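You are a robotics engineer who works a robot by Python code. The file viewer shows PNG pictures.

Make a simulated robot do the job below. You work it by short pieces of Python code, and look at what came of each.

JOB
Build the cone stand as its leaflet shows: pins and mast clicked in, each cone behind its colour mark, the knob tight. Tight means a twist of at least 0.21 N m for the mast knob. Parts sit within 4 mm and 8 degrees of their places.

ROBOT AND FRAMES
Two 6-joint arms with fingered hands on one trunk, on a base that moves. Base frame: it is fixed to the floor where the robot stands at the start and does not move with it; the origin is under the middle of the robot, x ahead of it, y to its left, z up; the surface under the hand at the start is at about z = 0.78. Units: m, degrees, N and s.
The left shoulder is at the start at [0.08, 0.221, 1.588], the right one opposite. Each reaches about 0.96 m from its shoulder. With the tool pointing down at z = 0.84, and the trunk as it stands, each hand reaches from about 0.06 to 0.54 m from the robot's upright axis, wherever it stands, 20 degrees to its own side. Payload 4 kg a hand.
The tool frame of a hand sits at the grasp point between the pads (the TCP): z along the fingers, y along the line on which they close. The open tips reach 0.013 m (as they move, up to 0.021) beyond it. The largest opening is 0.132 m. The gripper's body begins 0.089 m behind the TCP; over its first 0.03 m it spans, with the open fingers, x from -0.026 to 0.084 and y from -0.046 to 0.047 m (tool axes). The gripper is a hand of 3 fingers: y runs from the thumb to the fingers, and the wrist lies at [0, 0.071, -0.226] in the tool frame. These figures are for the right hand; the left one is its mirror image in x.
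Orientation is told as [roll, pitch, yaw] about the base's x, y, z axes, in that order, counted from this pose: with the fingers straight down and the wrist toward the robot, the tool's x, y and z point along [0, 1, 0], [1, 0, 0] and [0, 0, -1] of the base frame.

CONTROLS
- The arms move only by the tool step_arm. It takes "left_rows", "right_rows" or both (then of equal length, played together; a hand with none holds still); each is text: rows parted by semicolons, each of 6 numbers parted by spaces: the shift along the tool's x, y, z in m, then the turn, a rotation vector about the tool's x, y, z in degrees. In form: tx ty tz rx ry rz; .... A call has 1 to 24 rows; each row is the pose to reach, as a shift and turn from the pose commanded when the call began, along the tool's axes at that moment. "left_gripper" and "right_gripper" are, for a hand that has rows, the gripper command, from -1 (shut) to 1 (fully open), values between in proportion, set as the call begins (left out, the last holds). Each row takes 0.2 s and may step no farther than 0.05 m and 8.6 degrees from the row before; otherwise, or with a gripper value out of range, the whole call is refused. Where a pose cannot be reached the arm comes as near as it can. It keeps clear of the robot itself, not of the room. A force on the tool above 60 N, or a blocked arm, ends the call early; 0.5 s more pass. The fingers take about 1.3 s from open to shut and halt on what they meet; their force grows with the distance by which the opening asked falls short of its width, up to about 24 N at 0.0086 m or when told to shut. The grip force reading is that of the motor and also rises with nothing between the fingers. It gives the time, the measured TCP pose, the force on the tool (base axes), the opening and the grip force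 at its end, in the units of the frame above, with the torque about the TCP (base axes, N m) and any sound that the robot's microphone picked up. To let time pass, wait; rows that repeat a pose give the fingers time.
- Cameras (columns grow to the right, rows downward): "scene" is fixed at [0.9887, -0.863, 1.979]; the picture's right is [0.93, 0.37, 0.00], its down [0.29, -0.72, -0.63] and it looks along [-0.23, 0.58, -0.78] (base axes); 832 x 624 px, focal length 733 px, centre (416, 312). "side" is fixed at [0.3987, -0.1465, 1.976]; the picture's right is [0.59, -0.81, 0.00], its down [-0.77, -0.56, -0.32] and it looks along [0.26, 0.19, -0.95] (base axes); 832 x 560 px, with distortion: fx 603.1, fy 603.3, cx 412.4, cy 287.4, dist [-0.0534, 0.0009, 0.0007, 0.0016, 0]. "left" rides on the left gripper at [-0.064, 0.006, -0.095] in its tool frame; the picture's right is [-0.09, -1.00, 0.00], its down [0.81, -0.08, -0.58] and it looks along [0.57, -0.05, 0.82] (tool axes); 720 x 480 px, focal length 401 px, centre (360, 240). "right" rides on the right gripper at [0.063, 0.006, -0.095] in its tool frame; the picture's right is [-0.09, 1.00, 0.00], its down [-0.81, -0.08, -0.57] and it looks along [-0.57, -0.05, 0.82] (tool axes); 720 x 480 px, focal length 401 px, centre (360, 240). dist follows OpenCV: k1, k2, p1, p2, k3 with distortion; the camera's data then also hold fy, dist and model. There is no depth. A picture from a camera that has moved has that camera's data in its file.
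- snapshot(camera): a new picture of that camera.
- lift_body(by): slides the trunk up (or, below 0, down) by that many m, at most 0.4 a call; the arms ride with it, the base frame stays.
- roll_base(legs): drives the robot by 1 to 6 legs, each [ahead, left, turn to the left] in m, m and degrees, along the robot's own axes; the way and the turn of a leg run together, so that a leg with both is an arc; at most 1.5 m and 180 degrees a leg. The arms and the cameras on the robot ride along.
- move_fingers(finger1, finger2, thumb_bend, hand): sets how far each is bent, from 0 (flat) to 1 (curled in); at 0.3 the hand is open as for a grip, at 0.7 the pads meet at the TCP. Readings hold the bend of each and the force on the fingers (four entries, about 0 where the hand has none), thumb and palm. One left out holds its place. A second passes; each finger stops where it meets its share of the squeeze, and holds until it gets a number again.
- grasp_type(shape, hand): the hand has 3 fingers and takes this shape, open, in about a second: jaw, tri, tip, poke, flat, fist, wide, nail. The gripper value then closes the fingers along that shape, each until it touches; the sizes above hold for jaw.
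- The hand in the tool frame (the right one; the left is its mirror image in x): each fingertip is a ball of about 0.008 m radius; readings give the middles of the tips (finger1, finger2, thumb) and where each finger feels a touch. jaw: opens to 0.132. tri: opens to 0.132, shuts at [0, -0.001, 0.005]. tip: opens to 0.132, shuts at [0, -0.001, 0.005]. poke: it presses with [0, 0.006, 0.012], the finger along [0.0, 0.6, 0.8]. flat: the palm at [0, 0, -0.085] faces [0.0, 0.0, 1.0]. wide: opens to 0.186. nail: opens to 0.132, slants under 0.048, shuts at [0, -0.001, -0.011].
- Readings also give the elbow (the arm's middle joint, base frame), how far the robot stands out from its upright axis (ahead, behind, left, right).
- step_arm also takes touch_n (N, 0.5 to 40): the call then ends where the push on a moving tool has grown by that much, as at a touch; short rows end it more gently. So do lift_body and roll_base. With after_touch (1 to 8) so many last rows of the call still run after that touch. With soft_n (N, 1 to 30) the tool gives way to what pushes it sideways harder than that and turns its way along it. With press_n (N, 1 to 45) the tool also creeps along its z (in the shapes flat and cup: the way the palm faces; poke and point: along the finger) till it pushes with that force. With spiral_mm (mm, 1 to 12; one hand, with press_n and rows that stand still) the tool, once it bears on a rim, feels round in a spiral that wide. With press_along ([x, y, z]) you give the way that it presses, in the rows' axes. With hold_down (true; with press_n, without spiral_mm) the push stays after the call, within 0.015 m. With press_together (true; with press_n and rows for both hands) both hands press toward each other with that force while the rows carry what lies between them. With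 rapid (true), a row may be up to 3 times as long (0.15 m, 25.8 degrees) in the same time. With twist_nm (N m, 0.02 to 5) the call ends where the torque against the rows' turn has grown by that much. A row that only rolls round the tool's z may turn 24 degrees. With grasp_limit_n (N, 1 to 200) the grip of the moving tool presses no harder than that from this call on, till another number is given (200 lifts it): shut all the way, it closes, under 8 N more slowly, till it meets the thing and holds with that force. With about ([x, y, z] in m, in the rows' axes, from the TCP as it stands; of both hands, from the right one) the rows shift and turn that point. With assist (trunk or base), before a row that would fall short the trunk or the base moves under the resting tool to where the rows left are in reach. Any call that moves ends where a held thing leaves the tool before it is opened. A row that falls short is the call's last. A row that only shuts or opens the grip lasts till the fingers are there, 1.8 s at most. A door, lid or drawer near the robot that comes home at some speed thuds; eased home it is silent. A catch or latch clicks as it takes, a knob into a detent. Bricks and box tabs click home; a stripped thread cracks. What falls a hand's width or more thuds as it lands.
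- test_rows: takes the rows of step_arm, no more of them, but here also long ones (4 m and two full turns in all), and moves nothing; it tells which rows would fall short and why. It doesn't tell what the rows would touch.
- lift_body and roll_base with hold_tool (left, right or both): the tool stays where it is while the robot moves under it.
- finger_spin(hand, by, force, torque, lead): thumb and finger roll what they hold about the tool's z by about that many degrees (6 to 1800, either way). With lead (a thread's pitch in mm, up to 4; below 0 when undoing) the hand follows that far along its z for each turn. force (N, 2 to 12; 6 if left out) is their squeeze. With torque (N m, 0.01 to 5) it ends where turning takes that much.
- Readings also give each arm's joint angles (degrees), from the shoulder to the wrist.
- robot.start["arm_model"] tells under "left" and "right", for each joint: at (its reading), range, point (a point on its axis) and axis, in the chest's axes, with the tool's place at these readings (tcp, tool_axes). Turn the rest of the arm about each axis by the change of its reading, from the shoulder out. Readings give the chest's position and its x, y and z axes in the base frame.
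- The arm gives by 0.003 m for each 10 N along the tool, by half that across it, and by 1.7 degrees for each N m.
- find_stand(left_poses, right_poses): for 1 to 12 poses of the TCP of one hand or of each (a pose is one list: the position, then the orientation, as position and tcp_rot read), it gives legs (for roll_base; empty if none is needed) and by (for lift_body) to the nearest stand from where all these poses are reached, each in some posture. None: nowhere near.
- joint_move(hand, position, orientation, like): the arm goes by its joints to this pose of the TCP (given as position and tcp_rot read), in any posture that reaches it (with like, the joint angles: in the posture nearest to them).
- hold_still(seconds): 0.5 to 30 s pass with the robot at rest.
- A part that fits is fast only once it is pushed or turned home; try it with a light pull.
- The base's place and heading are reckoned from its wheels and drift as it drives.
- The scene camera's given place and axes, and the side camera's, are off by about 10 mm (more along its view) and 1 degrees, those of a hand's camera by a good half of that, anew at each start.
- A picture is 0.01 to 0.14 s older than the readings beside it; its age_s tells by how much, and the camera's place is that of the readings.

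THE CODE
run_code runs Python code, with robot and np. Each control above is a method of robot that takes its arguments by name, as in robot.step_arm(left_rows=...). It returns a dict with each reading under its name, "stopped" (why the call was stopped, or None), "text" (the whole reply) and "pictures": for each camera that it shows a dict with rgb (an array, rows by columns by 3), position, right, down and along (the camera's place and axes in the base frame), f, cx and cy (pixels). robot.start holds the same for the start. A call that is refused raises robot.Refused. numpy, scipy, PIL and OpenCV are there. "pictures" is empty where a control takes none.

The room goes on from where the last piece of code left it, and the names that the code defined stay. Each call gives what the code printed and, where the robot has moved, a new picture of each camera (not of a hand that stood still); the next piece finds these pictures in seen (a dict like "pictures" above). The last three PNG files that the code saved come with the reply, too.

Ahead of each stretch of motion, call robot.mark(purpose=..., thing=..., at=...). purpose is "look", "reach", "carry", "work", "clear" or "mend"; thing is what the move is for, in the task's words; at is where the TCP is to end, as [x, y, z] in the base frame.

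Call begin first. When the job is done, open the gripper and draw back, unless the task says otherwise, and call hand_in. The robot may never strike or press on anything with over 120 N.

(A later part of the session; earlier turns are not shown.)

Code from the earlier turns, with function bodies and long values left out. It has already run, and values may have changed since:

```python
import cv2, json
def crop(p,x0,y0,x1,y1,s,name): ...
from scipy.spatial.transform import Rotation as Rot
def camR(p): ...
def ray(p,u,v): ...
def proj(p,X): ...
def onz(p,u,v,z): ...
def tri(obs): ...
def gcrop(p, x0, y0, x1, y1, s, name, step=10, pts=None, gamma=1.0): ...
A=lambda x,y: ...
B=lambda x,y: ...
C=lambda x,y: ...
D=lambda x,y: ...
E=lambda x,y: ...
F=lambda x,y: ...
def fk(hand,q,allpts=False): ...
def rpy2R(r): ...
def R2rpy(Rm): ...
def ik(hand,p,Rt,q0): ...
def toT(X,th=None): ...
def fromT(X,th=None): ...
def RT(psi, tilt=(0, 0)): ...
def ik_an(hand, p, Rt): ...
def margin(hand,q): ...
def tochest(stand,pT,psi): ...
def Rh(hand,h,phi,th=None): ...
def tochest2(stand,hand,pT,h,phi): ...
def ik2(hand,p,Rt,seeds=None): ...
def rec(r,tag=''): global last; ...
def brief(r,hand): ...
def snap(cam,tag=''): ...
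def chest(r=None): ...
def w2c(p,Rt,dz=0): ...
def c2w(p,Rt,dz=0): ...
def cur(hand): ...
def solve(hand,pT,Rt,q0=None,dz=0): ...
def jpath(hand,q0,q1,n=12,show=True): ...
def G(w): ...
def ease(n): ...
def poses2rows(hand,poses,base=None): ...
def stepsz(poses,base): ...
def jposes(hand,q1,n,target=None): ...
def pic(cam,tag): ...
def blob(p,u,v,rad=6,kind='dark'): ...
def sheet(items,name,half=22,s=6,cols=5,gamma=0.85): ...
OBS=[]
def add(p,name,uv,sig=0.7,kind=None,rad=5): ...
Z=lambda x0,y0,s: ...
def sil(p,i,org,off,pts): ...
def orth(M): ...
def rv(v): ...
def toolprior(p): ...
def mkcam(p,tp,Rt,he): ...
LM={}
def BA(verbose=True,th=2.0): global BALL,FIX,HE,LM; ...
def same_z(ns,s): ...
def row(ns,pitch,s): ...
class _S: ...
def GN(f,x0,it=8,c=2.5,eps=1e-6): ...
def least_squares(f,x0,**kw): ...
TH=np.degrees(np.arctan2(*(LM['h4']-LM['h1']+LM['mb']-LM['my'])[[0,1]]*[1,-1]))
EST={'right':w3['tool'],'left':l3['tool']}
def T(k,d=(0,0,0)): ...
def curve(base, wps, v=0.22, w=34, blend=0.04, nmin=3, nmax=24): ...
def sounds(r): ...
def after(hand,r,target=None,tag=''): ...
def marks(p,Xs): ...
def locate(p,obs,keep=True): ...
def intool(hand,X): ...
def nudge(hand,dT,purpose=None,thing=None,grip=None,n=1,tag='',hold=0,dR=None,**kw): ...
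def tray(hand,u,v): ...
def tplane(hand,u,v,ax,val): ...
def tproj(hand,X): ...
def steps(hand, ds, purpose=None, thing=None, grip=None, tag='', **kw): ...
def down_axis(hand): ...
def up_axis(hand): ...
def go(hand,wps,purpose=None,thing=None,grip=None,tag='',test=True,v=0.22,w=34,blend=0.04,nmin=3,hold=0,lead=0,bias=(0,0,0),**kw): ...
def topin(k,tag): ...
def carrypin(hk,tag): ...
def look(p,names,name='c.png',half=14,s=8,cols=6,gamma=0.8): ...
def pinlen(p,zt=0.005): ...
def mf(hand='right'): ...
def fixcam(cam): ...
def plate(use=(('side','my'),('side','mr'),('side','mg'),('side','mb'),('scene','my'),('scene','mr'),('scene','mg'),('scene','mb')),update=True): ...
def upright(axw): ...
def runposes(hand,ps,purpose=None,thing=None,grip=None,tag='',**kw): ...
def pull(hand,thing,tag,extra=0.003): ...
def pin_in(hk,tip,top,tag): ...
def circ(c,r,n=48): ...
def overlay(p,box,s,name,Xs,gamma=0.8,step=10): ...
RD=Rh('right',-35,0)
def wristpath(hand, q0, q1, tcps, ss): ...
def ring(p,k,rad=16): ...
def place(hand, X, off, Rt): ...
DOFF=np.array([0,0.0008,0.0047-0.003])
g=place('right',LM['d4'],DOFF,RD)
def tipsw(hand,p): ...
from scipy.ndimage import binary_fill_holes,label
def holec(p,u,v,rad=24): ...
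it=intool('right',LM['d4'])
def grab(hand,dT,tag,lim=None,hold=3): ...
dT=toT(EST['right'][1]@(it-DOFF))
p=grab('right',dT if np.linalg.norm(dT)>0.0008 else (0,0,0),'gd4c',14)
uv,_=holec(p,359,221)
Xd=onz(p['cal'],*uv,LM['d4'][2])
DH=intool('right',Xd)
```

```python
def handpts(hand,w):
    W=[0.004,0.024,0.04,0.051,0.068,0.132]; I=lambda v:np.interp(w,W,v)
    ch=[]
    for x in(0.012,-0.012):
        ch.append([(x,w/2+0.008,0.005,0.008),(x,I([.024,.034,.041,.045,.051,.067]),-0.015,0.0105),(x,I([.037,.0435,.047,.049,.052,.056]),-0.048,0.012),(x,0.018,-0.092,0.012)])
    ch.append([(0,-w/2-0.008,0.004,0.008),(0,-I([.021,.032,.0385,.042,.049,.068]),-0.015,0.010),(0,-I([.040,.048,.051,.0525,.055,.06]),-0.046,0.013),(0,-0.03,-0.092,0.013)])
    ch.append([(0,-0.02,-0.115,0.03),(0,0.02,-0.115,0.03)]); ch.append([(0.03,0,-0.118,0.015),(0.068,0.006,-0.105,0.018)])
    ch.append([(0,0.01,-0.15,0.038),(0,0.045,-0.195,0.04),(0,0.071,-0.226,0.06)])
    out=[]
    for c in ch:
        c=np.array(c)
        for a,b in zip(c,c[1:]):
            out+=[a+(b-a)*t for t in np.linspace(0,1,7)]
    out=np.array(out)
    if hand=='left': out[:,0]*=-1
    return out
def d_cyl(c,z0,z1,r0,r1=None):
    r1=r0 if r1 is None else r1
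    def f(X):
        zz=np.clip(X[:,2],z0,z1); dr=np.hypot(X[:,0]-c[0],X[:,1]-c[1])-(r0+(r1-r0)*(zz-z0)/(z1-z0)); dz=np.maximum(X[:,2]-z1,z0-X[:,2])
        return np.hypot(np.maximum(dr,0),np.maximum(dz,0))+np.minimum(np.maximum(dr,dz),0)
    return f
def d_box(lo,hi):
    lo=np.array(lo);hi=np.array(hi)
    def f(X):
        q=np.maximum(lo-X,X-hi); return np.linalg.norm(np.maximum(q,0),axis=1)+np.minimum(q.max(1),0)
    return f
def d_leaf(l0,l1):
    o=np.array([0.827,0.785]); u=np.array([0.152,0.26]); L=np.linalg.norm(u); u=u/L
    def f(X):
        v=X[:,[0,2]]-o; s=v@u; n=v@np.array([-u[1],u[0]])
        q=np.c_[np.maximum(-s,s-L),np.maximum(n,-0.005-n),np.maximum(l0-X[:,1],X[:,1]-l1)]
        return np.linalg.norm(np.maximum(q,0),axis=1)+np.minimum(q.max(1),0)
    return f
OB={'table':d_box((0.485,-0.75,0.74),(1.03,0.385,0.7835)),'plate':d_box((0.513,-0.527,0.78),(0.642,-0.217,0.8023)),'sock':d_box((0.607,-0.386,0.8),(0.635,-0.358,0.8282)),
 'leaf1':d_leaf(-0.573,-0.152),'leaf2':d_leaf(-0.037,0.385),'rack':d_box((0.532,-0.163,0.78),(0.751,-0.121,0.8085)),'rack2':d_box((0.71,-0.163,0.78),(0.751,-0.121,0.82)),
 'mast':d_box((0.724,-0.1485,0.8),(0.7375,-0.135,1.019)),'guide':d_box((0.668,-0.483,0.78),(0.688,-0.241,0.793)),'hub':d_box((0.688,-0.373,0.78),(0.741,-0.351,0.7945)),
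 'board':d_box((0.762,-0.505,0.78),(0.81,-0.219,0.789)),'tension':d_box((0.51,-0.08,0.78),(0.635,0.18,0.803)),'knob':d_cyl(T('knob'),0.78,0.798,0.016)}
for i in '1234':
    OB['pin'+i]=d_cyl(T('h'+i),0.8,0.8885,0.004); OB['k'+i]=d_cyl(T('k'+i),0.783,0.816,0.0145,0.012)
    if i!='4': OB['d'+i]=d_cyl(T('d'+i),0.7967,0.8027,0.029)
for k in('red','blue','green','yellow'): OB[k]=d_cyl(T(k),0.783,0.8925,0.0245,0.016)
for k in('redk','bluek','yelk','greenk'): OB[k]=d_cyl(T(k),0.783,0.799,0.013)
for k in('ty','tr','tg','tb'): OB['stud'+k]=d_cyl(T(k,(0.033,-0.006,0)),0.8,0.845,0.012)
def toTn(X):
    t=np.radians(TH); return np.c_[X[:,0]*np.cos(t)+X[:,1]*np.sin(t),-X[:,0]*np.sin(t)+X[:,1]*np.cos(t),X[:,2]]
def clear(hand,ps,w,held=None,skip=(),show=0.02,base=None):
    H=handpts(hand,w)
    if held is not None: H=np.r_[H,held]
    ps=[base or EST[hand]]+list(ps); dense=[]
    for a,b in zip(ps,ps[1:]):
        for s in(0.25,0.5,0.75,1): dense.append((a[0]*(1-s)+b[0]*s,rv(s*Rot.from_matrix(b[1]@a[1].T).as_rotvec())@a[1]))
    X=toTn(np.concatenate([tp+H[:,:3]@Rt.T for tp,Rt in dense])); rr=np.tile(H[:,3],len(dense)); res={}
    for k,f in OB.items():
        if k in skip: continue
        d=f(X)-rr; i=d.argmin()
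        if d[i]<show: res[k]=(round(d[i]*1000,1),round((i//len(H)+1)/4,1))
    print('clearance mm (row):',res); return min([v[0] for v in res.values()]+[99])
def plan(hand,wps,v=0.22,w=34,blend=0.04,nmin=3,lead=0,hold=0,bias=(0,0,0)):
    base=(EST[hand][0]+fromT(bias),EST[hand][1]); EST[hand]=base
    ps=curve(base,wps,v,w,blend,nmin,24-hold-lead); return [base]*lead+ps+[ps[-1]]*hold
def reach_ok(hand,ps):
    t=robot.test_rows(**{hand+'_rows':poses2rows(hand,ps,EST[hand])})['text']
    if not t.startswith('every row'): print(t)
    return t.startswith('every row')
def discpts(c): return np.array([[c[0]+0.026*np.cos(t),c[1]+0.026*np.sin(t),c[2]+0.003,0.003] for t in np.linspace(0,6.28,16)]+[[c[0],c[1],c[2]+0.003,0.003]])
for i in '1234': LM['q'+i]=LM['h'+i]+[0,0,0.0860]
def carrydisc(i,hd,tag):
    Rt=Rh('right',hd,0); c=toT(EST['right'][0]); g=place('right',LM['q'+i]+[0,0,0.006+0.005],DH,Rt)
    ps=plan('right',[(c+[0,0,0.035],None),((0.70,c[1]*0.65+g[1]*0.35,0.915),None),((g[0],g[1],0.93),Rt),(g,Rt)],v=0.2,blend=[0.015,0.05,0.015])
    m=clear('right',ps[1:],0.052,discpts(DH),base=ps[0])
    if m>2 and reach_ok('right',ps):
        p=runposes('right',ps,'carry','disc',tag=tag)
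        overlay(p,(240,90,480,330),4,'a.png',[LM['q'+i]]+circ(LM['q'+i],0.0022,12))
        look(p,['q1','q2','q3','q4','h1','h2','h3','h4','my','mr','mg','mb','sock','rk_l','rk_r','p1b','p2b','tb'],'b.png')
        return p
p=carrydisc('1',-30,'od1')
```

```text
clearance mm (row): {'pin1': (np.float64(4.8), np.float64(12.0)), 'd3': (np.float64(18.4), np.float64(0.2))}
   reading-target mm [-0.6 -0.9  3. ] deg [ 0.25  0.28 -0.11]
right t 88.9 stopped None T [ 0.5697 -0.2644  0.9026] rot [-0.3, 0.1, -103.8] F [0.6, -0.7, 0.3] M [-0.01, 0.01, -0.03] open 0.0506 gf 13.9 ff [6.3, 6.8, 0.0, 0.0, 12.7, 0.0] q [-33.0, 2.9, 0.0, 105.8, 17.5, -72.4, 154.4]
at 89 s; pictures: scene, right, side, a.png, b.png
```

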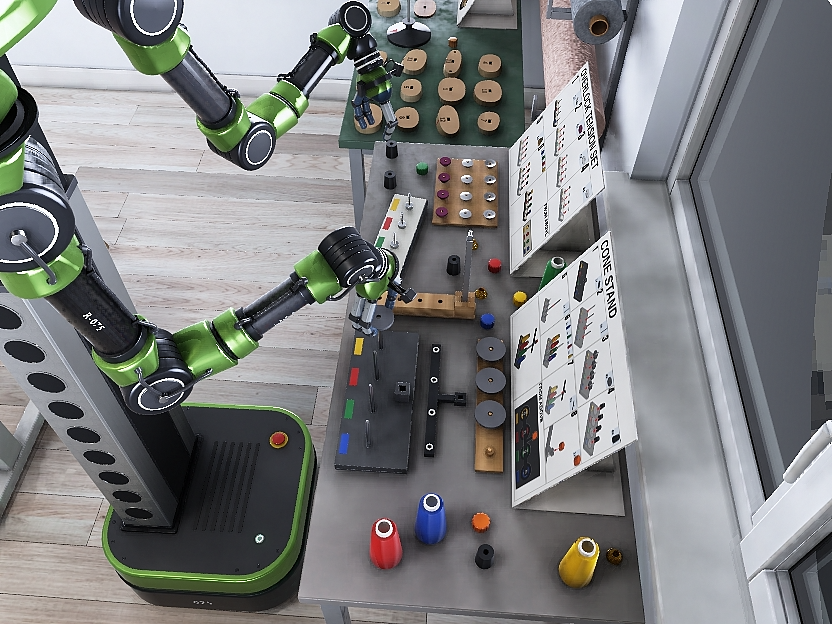

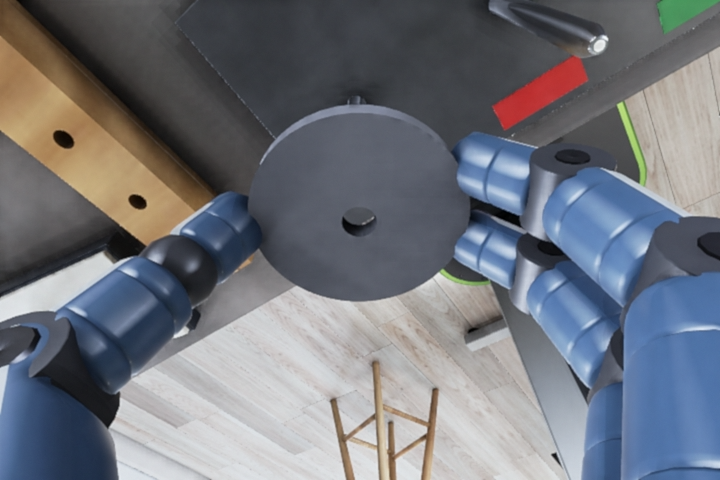

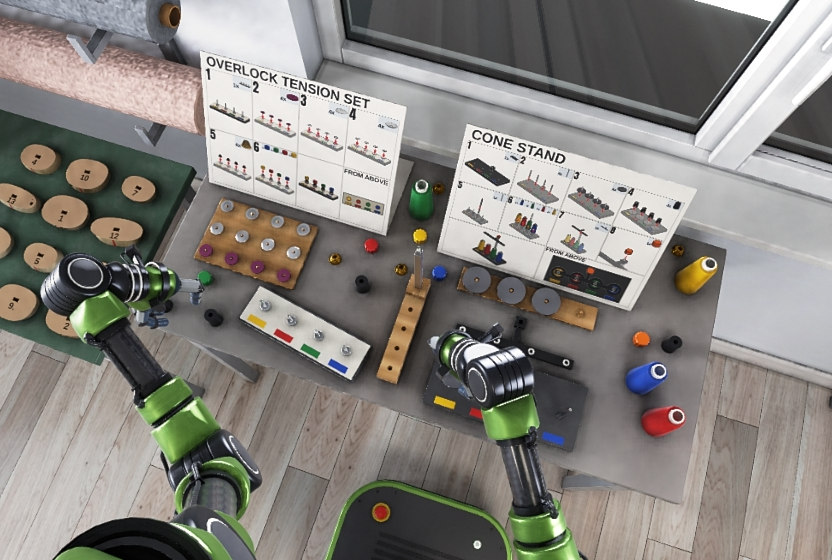

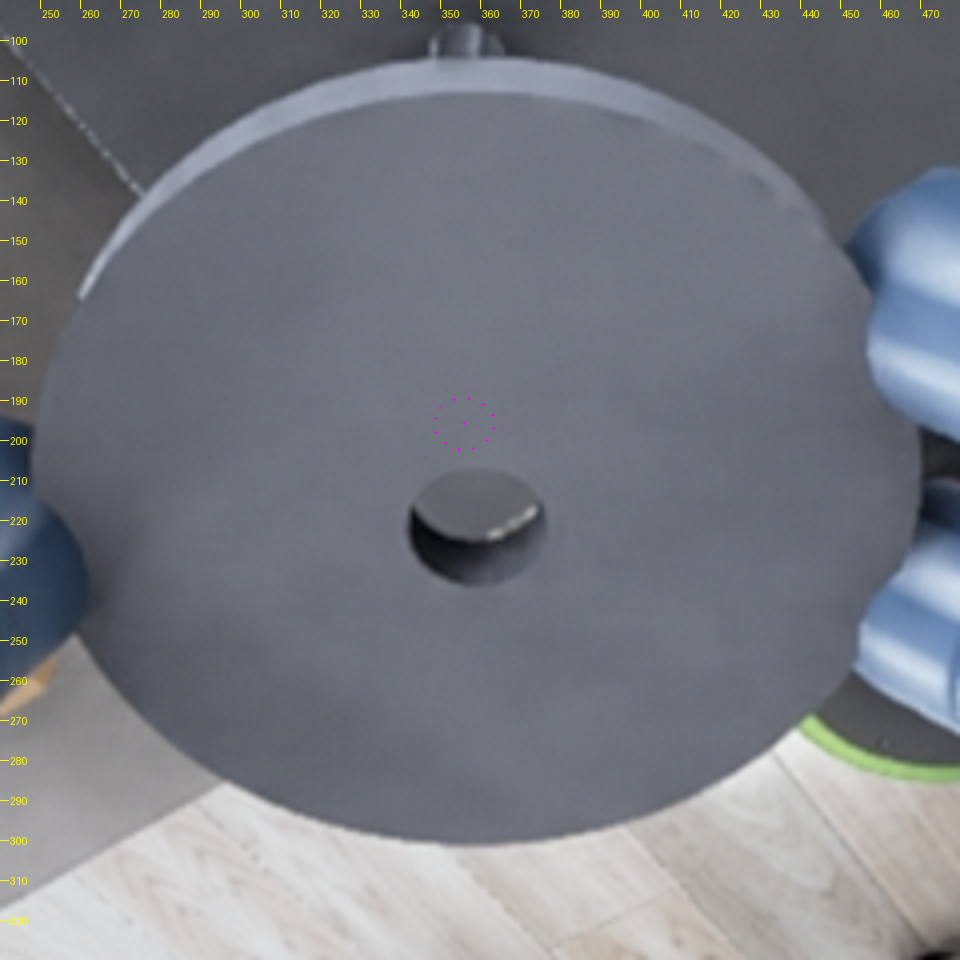

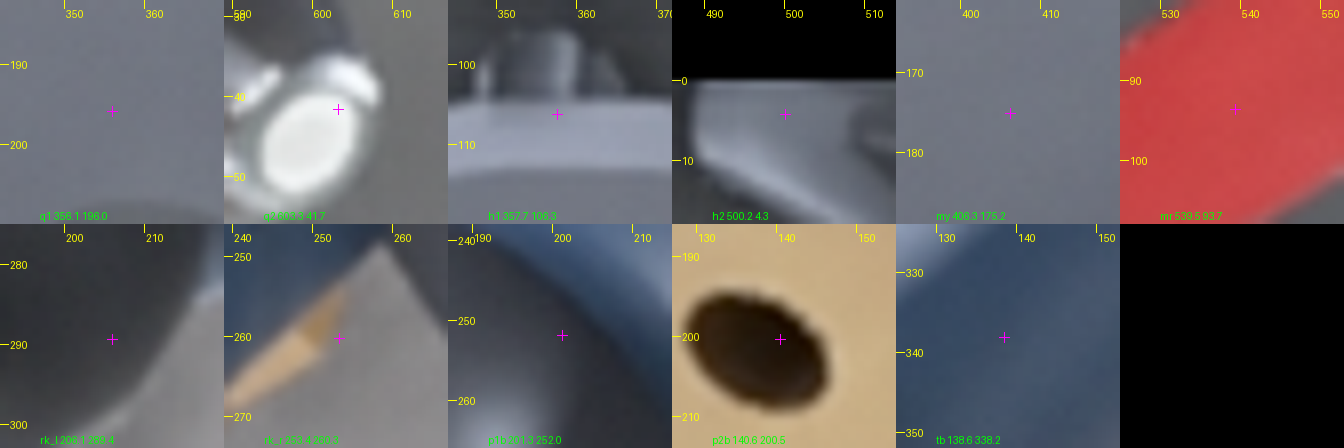

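```python
locate(p,[('p2b',blob(p,137.5,201.5,16),0.6),('p3b',blob(p,63,139,18),0.6),('mr',blob(p,540,93,70,'col'),0.8),('h1',(357.2,104.3),1.5)])
it=[]
for q,tg in [('q1','o2'),('q1','i2'),('q1','t2c'),('q2','o3'),('q2','i3'),('q2','i3t'),('q3','o4'),('q3','i4'),('q3','i4t2'),('q2','od1')]:
    pp=pic('right',tg); it.append((q+' '+tg,pp,*proj(pp['cal'],LM[q])))
sheet(it,'a.png',half=16,s=8,cols=5,gamma=1.3)
```

```text
located T [ 0.5689 -0.2639  0.9015] shift mm [-0.7  0.2 -1.9] [-0.07  0.03 -0.12] {'p2b': [0.4, -0.3], 'p3b': [-0.0, -0.3], 'mr': [-0.3, 0.6], 'h1': [-0.2, 1.6]}
at 89 s; pictures: a.png
```

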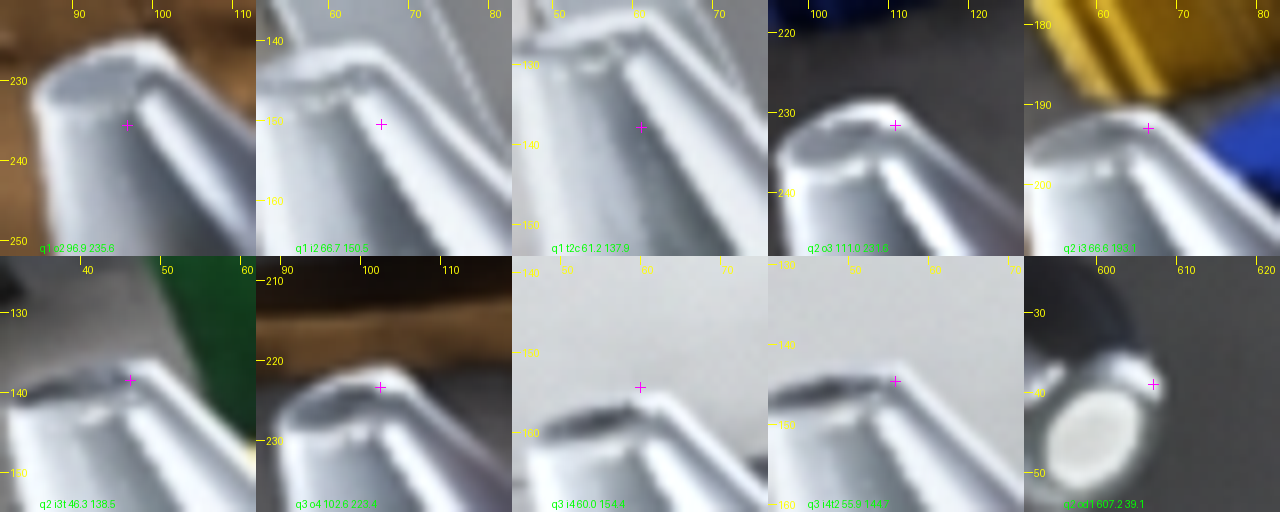

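```python
pcur=p; ecur=EST['right']
it=[]
for tg,ks in [('t2c',['d1','d3','d4','e1','e4','lf_bl']),('i3t',['d1','d2','d4','e1','lf_bl','lf_br']),('i4t2',['d2','d3','e1','e3','lf_bl','lf_br'])]:
    pp=pic('right',tg)
    for k in ks: it.append((k+' '+tg,pp,*proj(pp['cal'],LM[k])))
sheet(it,'a.png',half=14,s=8,cols=6,gamma=0.9)
s1=fixcam('scene'); s2=fixcam('side')
sheet([(k,s1,*proj(s1,LM[k])) for k in('q1','q2','q3','q4')]+[(k,s2,*proj(s2,LM[k])) for k in('q1','q2','q3','q4')],'b.png',half=10,s=14,cols=4)
```

```text
at 89 s; pictures: a.png, b.png
```

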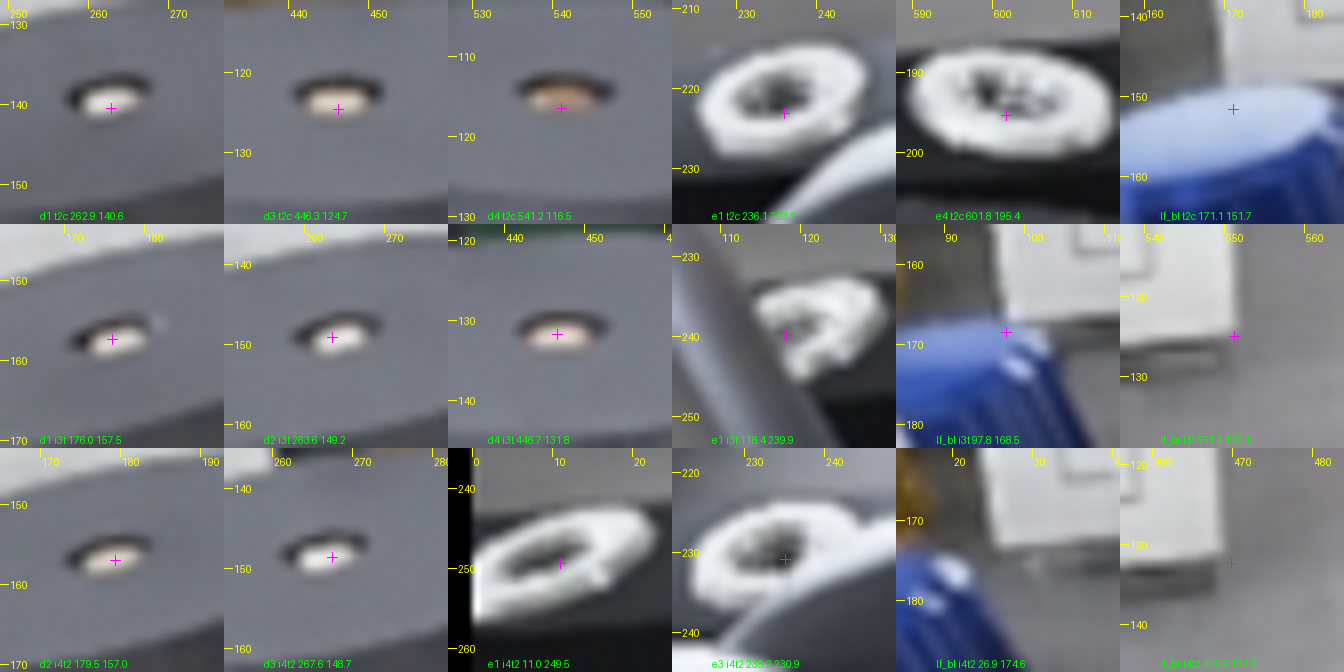

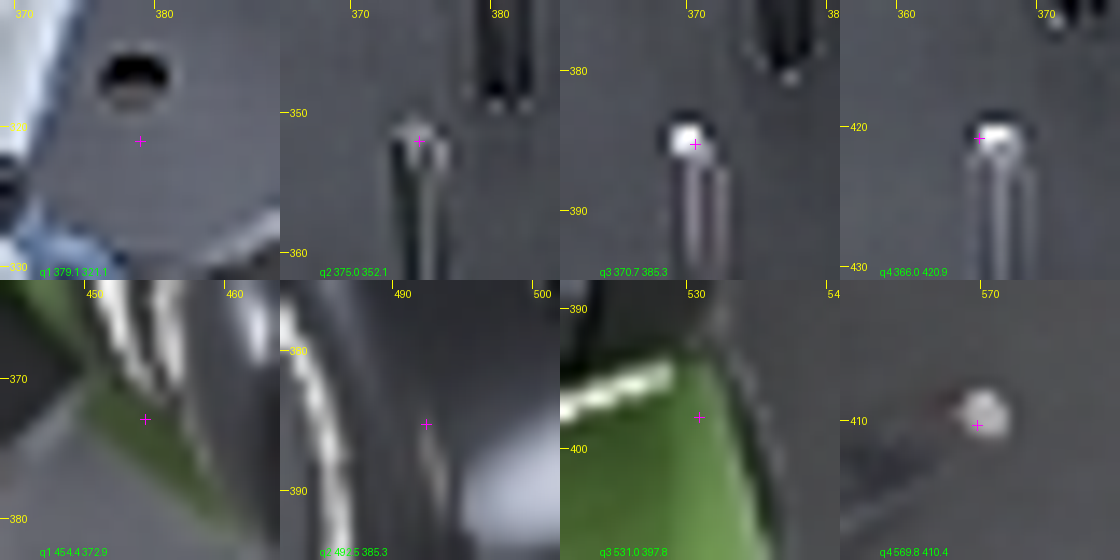

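```python
pp=pic('right','t2c'); locate(pp,[('d1',(262.6,138.8),.6),('d3',(446.4,122.8),.6),('d4',(541.7,114.6),.6),('e1',(235.5,220.8),.7),('e4',(602.2,193.2),.8)])
pp=pic('right','i3t'); locate(pp,[('d1',(175.8,157.1),.6),('d2',(264.2,148.6),.6),('d4',(447.3,131.4),.6),('e1',(119.8,238.6),1),('lf_br',(551.3,125.3),1)])
pp=pic('right','i4t2'); locate(pp,[('d2',(178.6,156.4),.6),('d3',(266.7,148.2),.6),('e1',(9.8,248.8),1),('lf_bl',(25.6,173.8),1),('lf_br',(469,131),1)])
EST['right']=ecur
for k,obs in [('q1',[('o2',92.6,229.6),('t2c',54,126.6)]),('q2',[('o3',103.8,233.6),('i3t',38.5,139.3),('od1',599.7,45.4)]),('q3',[('o4',96.5,225.6),('i4t2',47,145.8)])]:
    X,r_=tri([(pic('right',t)['cal'],u,v) for t,u,v in obs]); print(k,toT(X),toT(X-LM['h'+k[1]])*1000,r_)
    for t,u,v in obs: OBS.append((pic('right',t),k,u,v,0.8))
X,r_=tri([(s1,367.2,420.6),(s2,570.4,409.4)]); print('q4',toT(X-LM['h4'])*1000,r_)
print('q3 scene',toT(onz(s1,370.1,384.9,0.8883)-LM['h3'])*1000,'q2 scene',toT(onz(s1,374.5,351.5,0.8883)-LM['h2'])*1000)
```

```text
located T [ 0.5635 -0.3339  0.8596] shift mm [-0.3 -0.  -0.5] [-0.01  0.02  0.02] {'d1': [-0.0, -0.1], 'd3': [-0.0, 0.0], 'd4': [-0.1, -0.0], 'e1': [0.1, 0.3], 'e4': [0.1, 0.0]}
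located T [ 0.5648 -0.4087  0.8596] shift mm [-0.4  0.4 -0. ] [-0.03 -0.01  0.01] {'d1': [0.6, -0.2], 'd2': [-0.2, 0.1], 'd4': [-0.2, 0.0], 'e1': [-0.9, 0.7], 'lf_br': [0.3, -0.5]}
located T [ 0.5646 -0.4801  0.8612] shift mm [-0.2 -0.2 -0. ] [-0.    0.02 -0.03] {'d2': [-0.1, -0.1], 'd3': [0.1, -0.2], 'e1': [-0.1, 0.1], 'lf_bl': [0.2, 0.3], 'lf_br': [0.4, 0.6]}
q1 [ 0.5703 -0.2626  0.8895] [ 1.3851  1.4344 87.2156] [array([-0.,  0.]), array([ 0., -0.])]
q2 [ 0.5685 -0.3342  0.8882] [-0.5073  1.905  85.9209] [array([-0. , -0.3]), array([0.9, 0.1]), array([-0.3,  0.8])]
q3 [ 0.569  -0.4062  0.8879] [-0.1333  1.8646 85.5546] [array([ 0.3, -0.1]), array([-0.3,  0.1])]
q4 [ 1.9234 -0.1881 87.4821] [array([-0.1,  0. ]), array([-0. , -0.1])]
q3 scene [-1.0783  0.8408 85.9872] q2 scene [-1.0538  1.3341 85.9994]
at 89 s; pictures: none, as the robot has not moved
```

```python
it=[]
for tg in('c1','t1b','t2c','i3c','i3t','i4c','i4t2'): it.append((tg,pic('right',tg),342,112))
sheet(it,'a.png',half=14,s=10,cols=4,gamma=1.8)
it=[]
for tg,ks in [('c1',['d3','d4','lf_bl','p4b']),('t1b',['d3','d4','lf_bl','p4b'])]:
    pp=pic('right',tg)
    for k in ks: it.append((k+' '+tg,pp,*proj(pp['cal'],LM[k])))
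sheet(it,'b.png',half=14,s=8,cols=4,gamma=0.9)
```

```text
at 89 s; pictures: a.png, b.png
```

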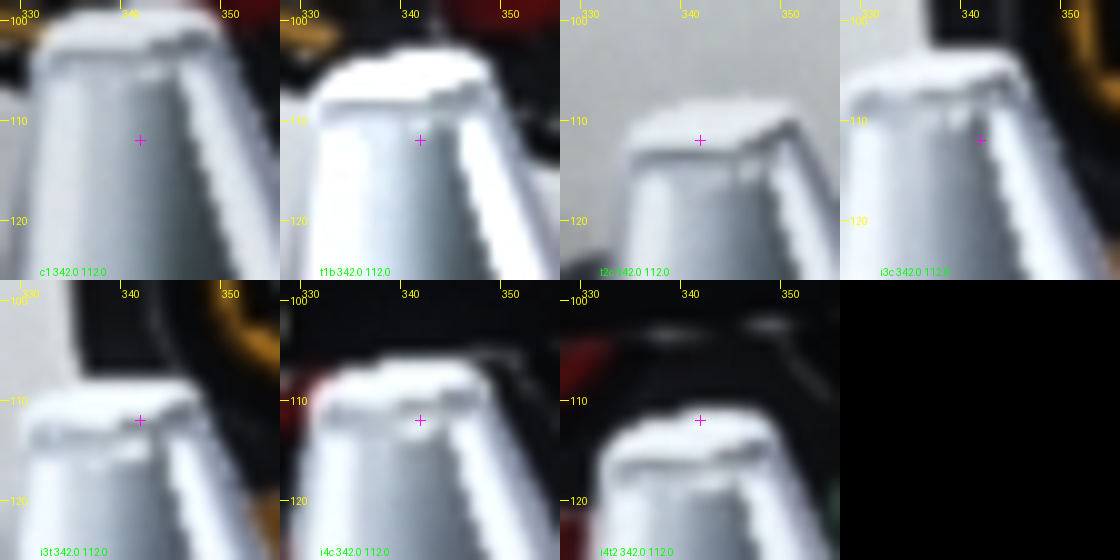

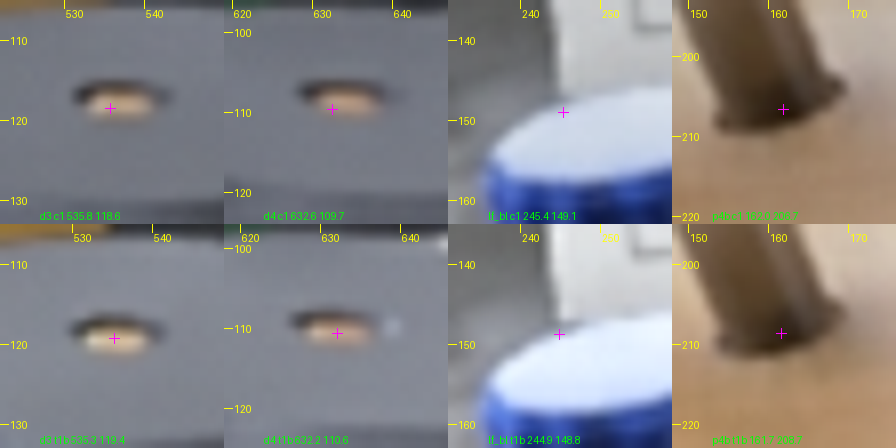

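```python
pp=pic('right','c1'); locate(pp,[('d3',(537.2,117.3),.6),('d4',(634.4,108.2),.6),('p4b',(161.6,205.8),.8),('h1',(374.7,348.2),1.0)],keep=False)
pp=pic('right','t1b'); locate(pp,[('d3',(535.6,118.5),.6),('d4',(632.2,109.8),.6),('p4b',(161.6,208),.8),('h1',(372.1,352.8),1.0)],keep=False)
EST['right']=ecur
def height(pp,u,v,a):
    o,d=ray(pp['cal'],u,v); o=toT(o); d=toT(d); return o+d*(a-o[0])/d[0]
for tg,uv,k,da in [('c1',(340,101),'1',1.4),('t1b',(340.2,105.5),'1',1.4),('t2c',(343.3,110.6),'2',-0.5),('i3t',(339,110.8),'3',-0.2),('i4t2',(340.7,114),'4',1.5)]:
    h=T('h'+k); print(tg,(height(pic('right',tg),*uv,h[0]+da/1000)-h)*1000)
```

```text
located T [ 0.5639 -0.2627  0.8579] shift mm [ 0.9  0.6 -0.4] [ 0.    0.1  -0.01] {'d3': [-0.0, 0.1], 'd4': [0.0, 0.2], 'p4b': [0.2, 0.5], 'h1': [-0.5, -1.2]}
located T [ 0.564  -0.2637  0.8609] shift mm [ 0.2  0.3 -0.1] [-0.01  0.06 -0.06] {'d3': [-0.0, 0.2], 'd4': [0.3, 0.1], 'p4b': [-0.1, 0.5], 'h1': [-0.4, -1.0]}
c1 [ 1.4     1.7896 85.5038]
t1b [ 1.4     0.8658 87.5906]
t2c [-0.5     2.1432 85.4017]
i3t [-0.2     0.0373 85.5887]
i4t2 [ 1.5     0.5127 85.7927]
at 89 s; pictures: none, as the robot has not moved
```

```python
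LM['q1']=fromT([0.5703,-0.2626,0.8895])
Rt=Rh('right',-30,0)
g=place('right',LM['q1']+[0,0,0.0015],DH+[0,0.010,0.006],Rt)
c=toT(EST['right'][0])
ps=[(fromT([g[0],g[1],c[2]])*0.6+0.4*EST['right'][0],Rt),(fromT([g[0],g[1],c[2]-0.001]),Rt),(fromT(g),Rt)]
p=runposes('right',ps,'mend','pin',tag='rp0',grip=-1,grasp_limit_n=200)
p=steps('right',[(0,0,0)]*8,'mend','pin',tag='rp1',press_n=14); print(mf())
look(p,['q2','h1','mr','p2b','p3b'],'b.png'); print(holec(p,359,221))
```

```text
reading-target mm [ 0.8 -0.1  1.9] deg [ 0.23 -0.18  0.35]
right t 90.0 stopped None T [ 0.577  -0.2525  0.899 ] rot [0.1, 0.4, -103.3] F [0.0, 0.6, -0.9] M [0.01, -0.01, 0.0] open 0.0495 gf 24.6 ff [11.0, 12.3, 0.1, 0.0, 22.9, 0.0] q [-33.8, 4.6, 0.0, 103.3, 17.2, -71.1, 154.2]
right t 91.8 stopped None T [ 0.5798 -0.2529  0.8914] rot [0.1, 0.3, -103.3] F [0.7, -0.2, 13.3] M [-0.17, 0.04, -0.02] open 0.0499 gf 24.0 ff [11.8, 13.1, 0.1, 0.1, 25.5, 0.0] q [-33.7, 4.6, 0.0, 101.9, 17.3, -69.8, 153.7]
[0.17, -0.26, 9.32]
((358.04345321655273, 223.8759059906006), (29.910961151123047, 35.055599212646484))
at 92 s; pictures: scene, right, side, b.png
```

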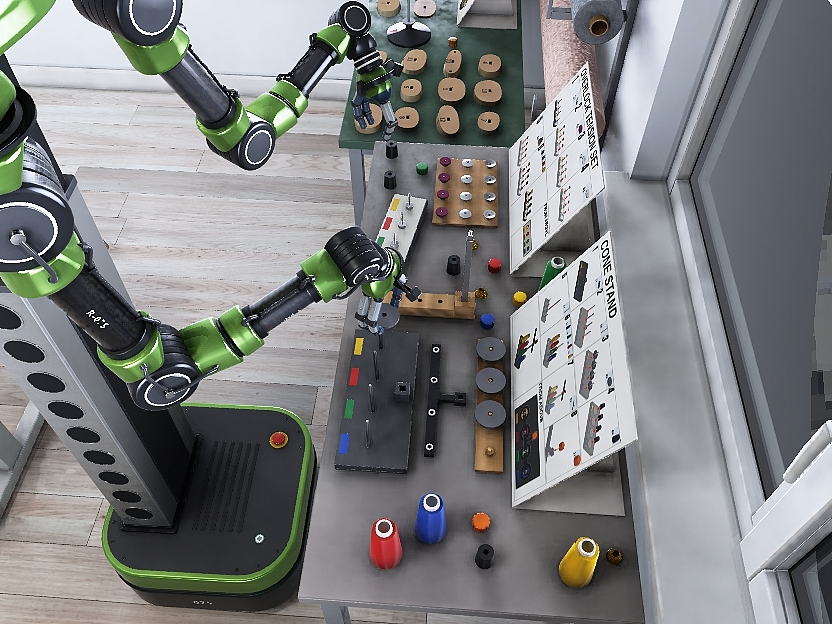

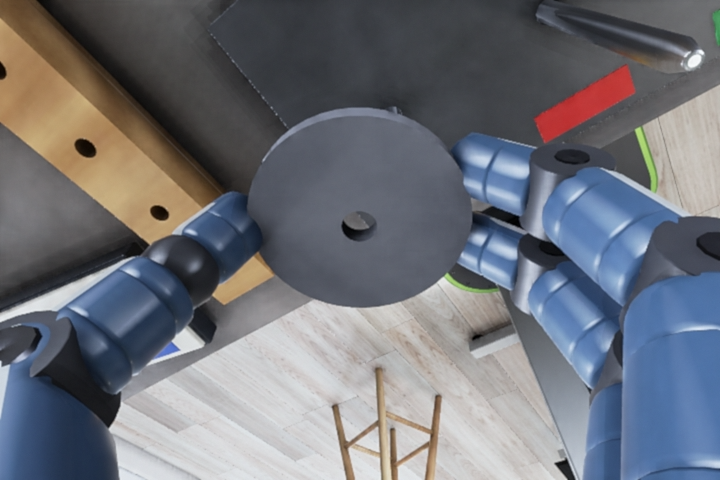

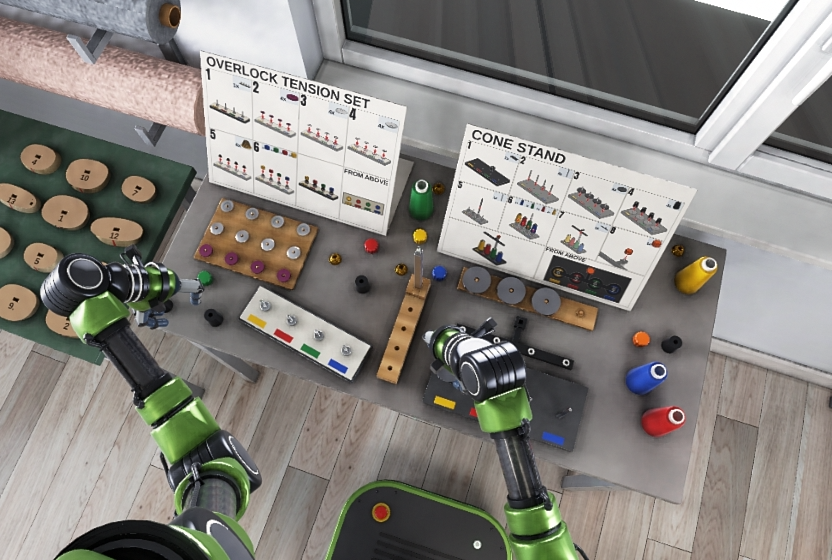

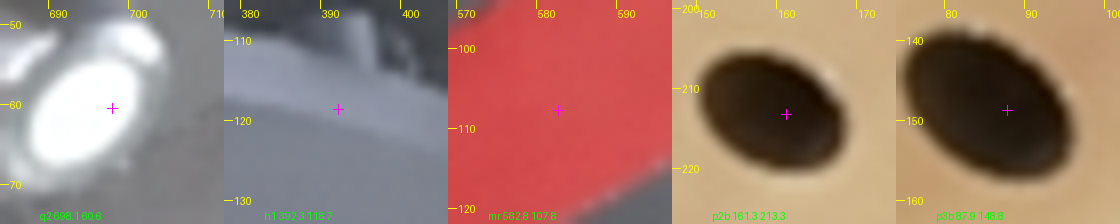

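```python
LM['q2']=fromT([0.5684,-0.3345,0.8880]); LM['q3']=fromT([0.5686,-0.4067,0.8880]); LM['q4']=fromT([0.5708,-0.4800,0.8880])
locate(p,[('p2b',blob(p,159.5,212.5,16),0.6),('p3b',blob(p,85.5,148,18),0.6),('mr',blob(p,585,104,70,'col'),0.8)],keep=False)
print(toT(onz(p['cal'],694.6,61,0.888)),toT(onz(pic('right','od1')['cal'],599.7,45.4,0.888)))
LM['q1']=fromT([0.5703,-0.2628,0.8880])
g=place('right',LM['q1']+[0,0,0.006+0.004],DH,Rt); c=toT(EST['right'][0])
ps=plan('right',[((c[0],c[1],g[2]+0.006),Rt),(g+[0,0,0.006],Rt),(g,Rt)],v=0.035,blend=0.004,bias=(0,0,-0.004))
p=runposes('right',ps,'carry','disc',tag='od1b',grasp_limit_n=14)
print(holec(p,359,221))
overlay(p,(300,160,420,260),8,'a.png',[LM['q1']]+circ(LM['q1'],0.0022,12))
```

```text
located T [ 0.5784 -0.2515  0.8909] shift mm [-1.   0.8 -1.3] [-0.03  0.03 -0.14] {'p2b': [0.3, -0.1], 'p3b': [-0.0, -0.3], 'mr': [-0.5, 0.9]}
[ 0.5687 -0.3341  0.888 ] [ 0.5685 -0.3344  0.888 ]
   reading-target mm [-0.  -0.5 -0.2] deg [ 0.08 -0.14 -0.17]
right t 93.6 stopped None T [ 0.5718 -0.2619  0.8988] rot [0.1, 0.2, -103.9] F [0.4, 1.0, 0.9] M [-0.03, 0.0, -0.01] open 0.0497 gf 14.3 ff [7.2, 7.4, 0.0, 0.0, 14.2, 0.0] q [-33.2, 2.9, 0.0, 105.1, 17.1, -71.4, 154.2]
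((359.4969291687012, 217.86442947387695), (31.005830764770508, 40.257110595703125))
at 94 s; pictures: scene, right, side, a.png
```

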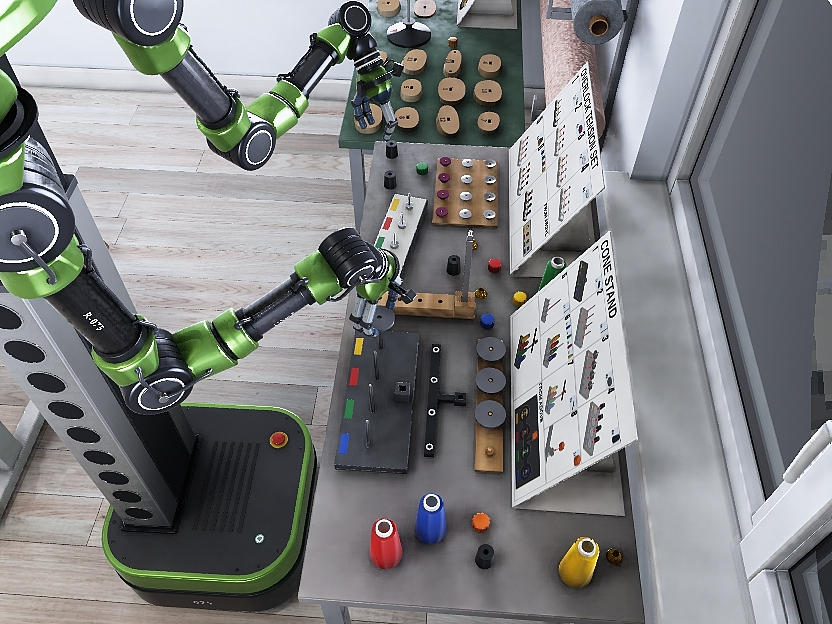

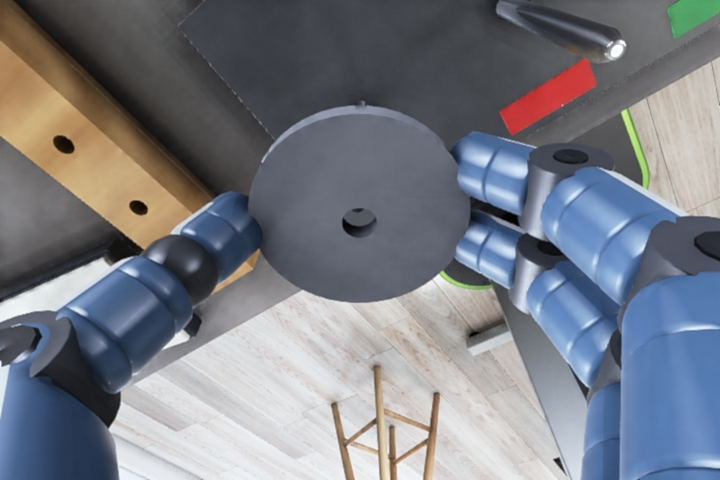

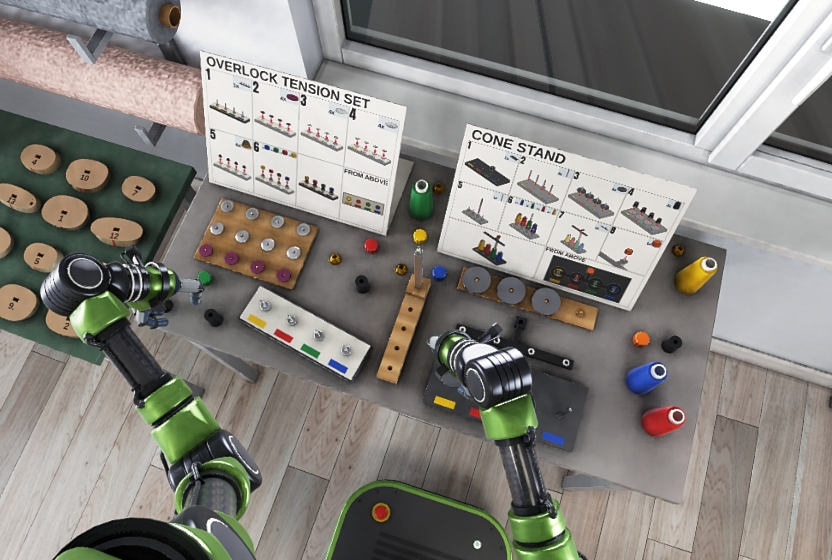

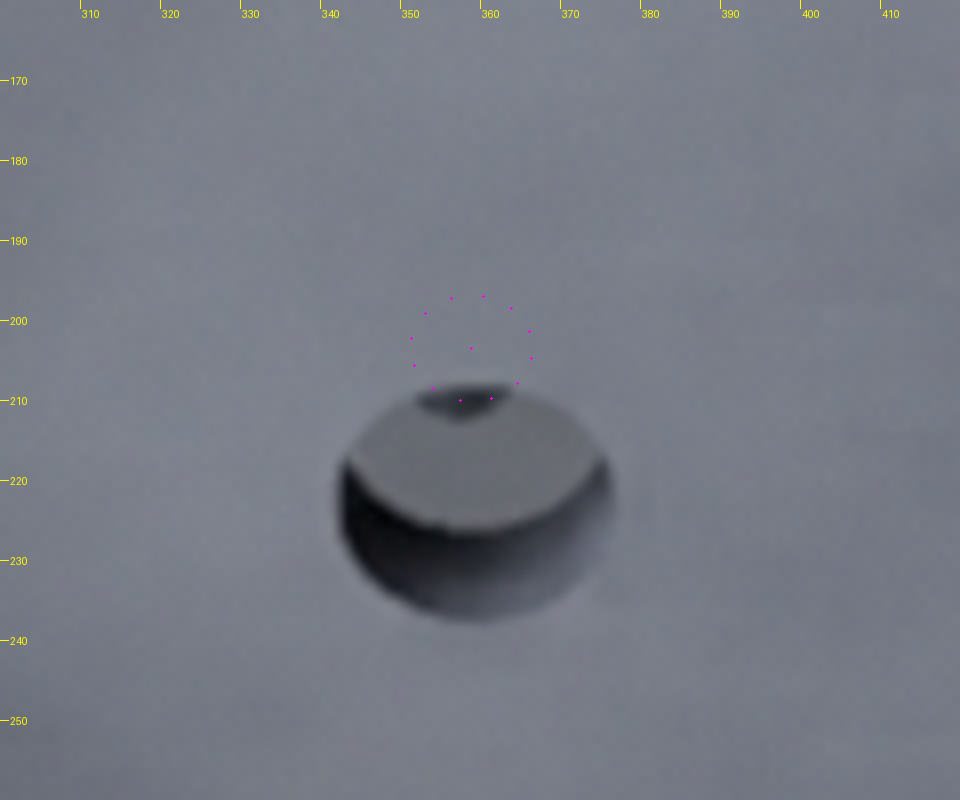

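```python
locate(p,[('p2b',blob(p,138.5,207.5,16),0.6),('p3b',blob(p,64,144.5,18),0.6),('mr',blob(p,548,97,70,'col'),0.8),('q2',(617.7,49.3),1.5)],keep=False)
DH=tplane('right',359.3,222.8,2,0.0008); print(DH, intool('right',LM['q1']))
def thread(hand,i,off,Rt,zend,thing,tag,touch=5,step=0.007):
    # off: tool point that runs down the pin's axis; zend: TCP height at the end
    c=toT(EST[hand][0]); gq=place(hand,LM['q'+i],off,Rt); gh=place(hand,LM['h'+i],off,Rt)
    zs=[c[2]-0.001]; 
    while zs[-1]>zend+1e-6: zs.append(max(zend,zs[-1]-(0.004 if len(zs)<4 else step)))
    ps=[]
    for zz in zs:
        s=np.clip((gq[2]-zz)/(gq[2]-gh[2]),0,1); g=gq*(1-s)+gh*s; ps.append((fromT([g[0],g[1],zz]),Rt))
    print('first shift mm',toT(ps[0][0]-EST[hand][0])*1000,len(ps))
    clear(hand,ps,last[hand+'_opening']+0.003,skip=('pin'+i,),show=0.012)
    return runposes(hand,ps,'carry',thing,tag=tag,touch_n=touch)
p=thread('right','1',DH,Rt,0.8155,'disc','td1')
```

```text
located T [ 0.5701 -0.2623  0.8971] shift mm [-1.4  0.1 -1.8] [-0.07  0.02 -0.1 ] {'p2b': [0.4, -0.1], 'p3b': [-0.0, -0.3], 'mr': [-0.5, 0.5], 'q2': [0.3, 0.5]}
[-0.0008  0.0013  0.0008] [0.0004 0.0004 0.0091]
first shift mm [ 1.5154  0.1683 -1.    ] 14
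clearance mm (row): {'plate': (np.float64(0.2), np.float64(14.0)), 'pin2': (np.float64(11.3), np.float64(14.0))}
   reading-target mm [ 0.  -1.9  1.4] deg [-0.07  0.11  0.34]
right t 97.8 stopped None T [ 0.5705 -0.2655  0.8162] rot [-0.1, -0.1, -103.3] F [-0.7, 0.0, 1.4] M [-0.03, 0.03, 0.0] open 0.0496 gf 14.3 ff [7.0, 8.2, 0.0, 0.1, 14.3, 0.0] q [-33.0, 1.9, 0.0, 92.5, 19.5, -59.0, 148.9]
at 98 s; pictures: scene, right, side
```

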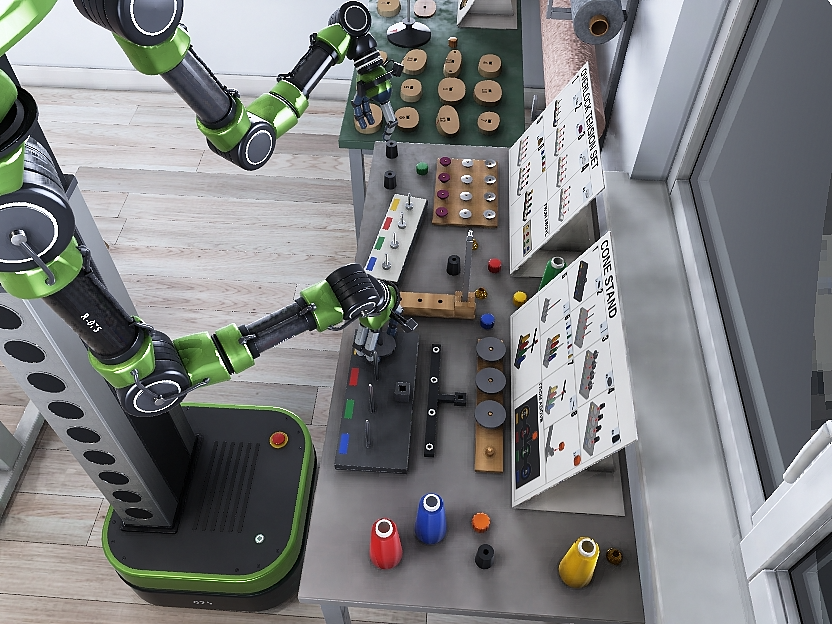

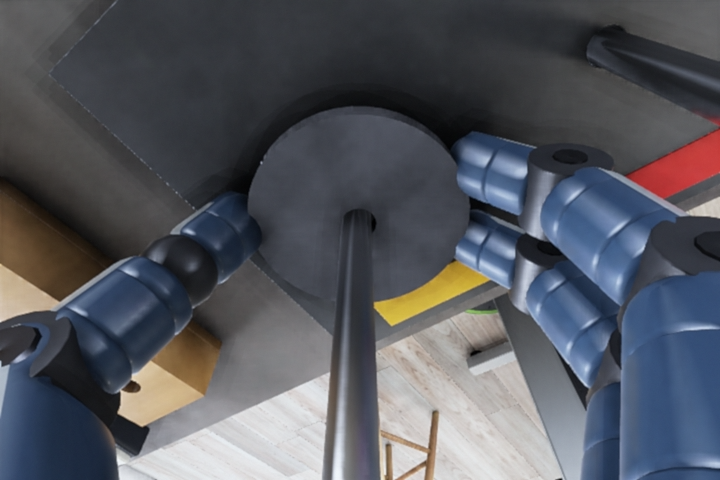

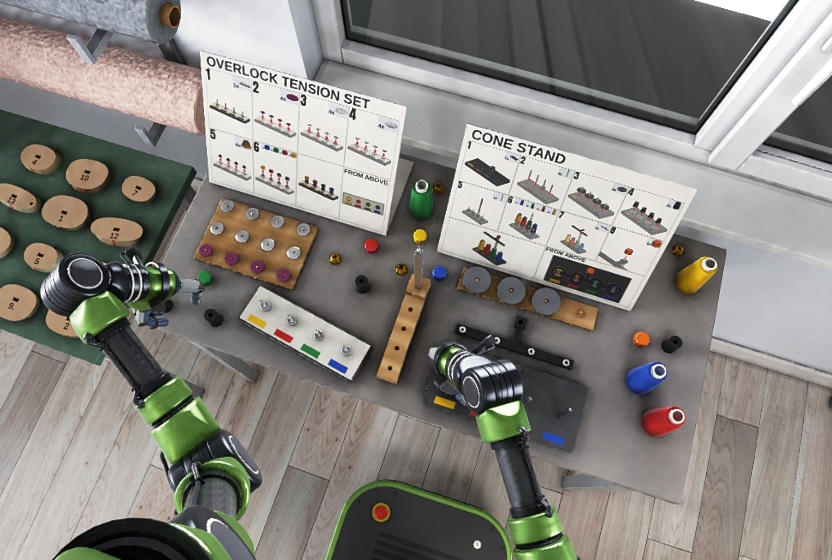

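```python
Q={k:LM[k].copy() for k in('q1','q2','q3','q4')}
OBS[:]=[o for o in OBS if not(o[1]=='h1' and o[0]['tag']=='od1')]
BA(th=3); LM.update(Q)
for k in ['d1','d2','d3','h1','h4','k1','k2','k3','k4','e1']: print(k,toT(LM[k]))
```

```text
rms 0.33193028323080914 sil mm 0.4708797977612409 ball 0.008206462804385849
right [-6.6231  0.6673  5.5888] [ 0.0023 -0.072   0.0597] +- [0.3091 0.2414 0.3461] [0.086  0.0567 0.0571]
left [-3.9162 -5.1743  4.1786] [ 0.5501  0.6626 -0.1295] +- [0.5789 0.4351 0.5099] [0.1765 0.1406 0.1314]
side W3 [11.4 -3.4 -0.1] [ 0.16  0.01 -1.38]
scene W3 [-5.5 -1.1  2.1] [-0.3  -0.12 -1.1 ]
right W2 [-0.4 -0.3  0. ] [-0.05 -0.01 -0.01]
right W1 [-0.  -0.3 -0.1] [ 0.02  0.03 -0.  ]
right W3 [ 0.3  0.  -0.5] [-0.09  0.01 -0.02]
right afterroll [ 0.2 -0.3  0.1] [-0.01 -0.    0.01]
left afterroll [ 0.2 -0.3  0. ] [-0.01 -0.02  0.01]
left W1 [-0.4 -0.1  0.1] [-0.02  0.02  0.02]
left W3 [0.2 0.1 0.2] [-0.01 -0.02 -0.02]
right g1 [0.5 0.4 0.4] [0.01 0.01 0.07]
right g1c [0.5 0.3 0.6] [-0.02 -0.01  0.05]
right g2 [-0.2 -0.3  0.2] [ 0.03 -0.01 -0.03]
right o2 [0.2 0.3 0.6] [ 0.   -0.02  0.02]
right g3 [-0.2  0.3  0.5] [ 0.   -0.02 -0.  ]
right o3 [-0.4 -0.6 -0.2] [ 0.02 -0.01 -0.03]
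right g4 [0.3 0.1 0.7] [ 0.03 -0.03  0.  ]
right o4 [-0.2  0.1 -0.6] [-0.03  0.05  0.01]
right pd4 [-0.2  0.3 -0.5] [-0.04 -0.04 -0.02]
right gd4 [ 0.5  0.1 -0.7] [-0.01  0.01  0.01]
right od1 [-0.5  0.1 -1.1] [-0.04  0.   -0.07]
right t2c [-0.2 -0.1 -0.3] [-0.01  0.01  0.02]
right i3t [-0.2  0.2  0.1] [-0.01 -0.02  0.04]
right i4t2 [-0.1 -0.1  0.1] [ 0.01  0.   -0.02]
d1 [ 0.7864 -0.2511  0.8034]
d2 [ 0.7865 -0.3249  0.8034]
d3 [ 0.7866 -0.399   0.8034]
h1 [ 0.5694 -0.2641  0.8026]
h4 [ 0.5697 -0.48    0.8026]
k1 [0.5332 0.35   0.8163]
k2 [0.5402 0.2362 0.8163]
k3 [ 0.7039 -0.0291  0.8162]
k4 [ 0.7813 -0.6638  0.8163]
e1 [ 0.6786 -0.254   0.7933]
at 98 s; pictures: none, as the robot has not moved
```

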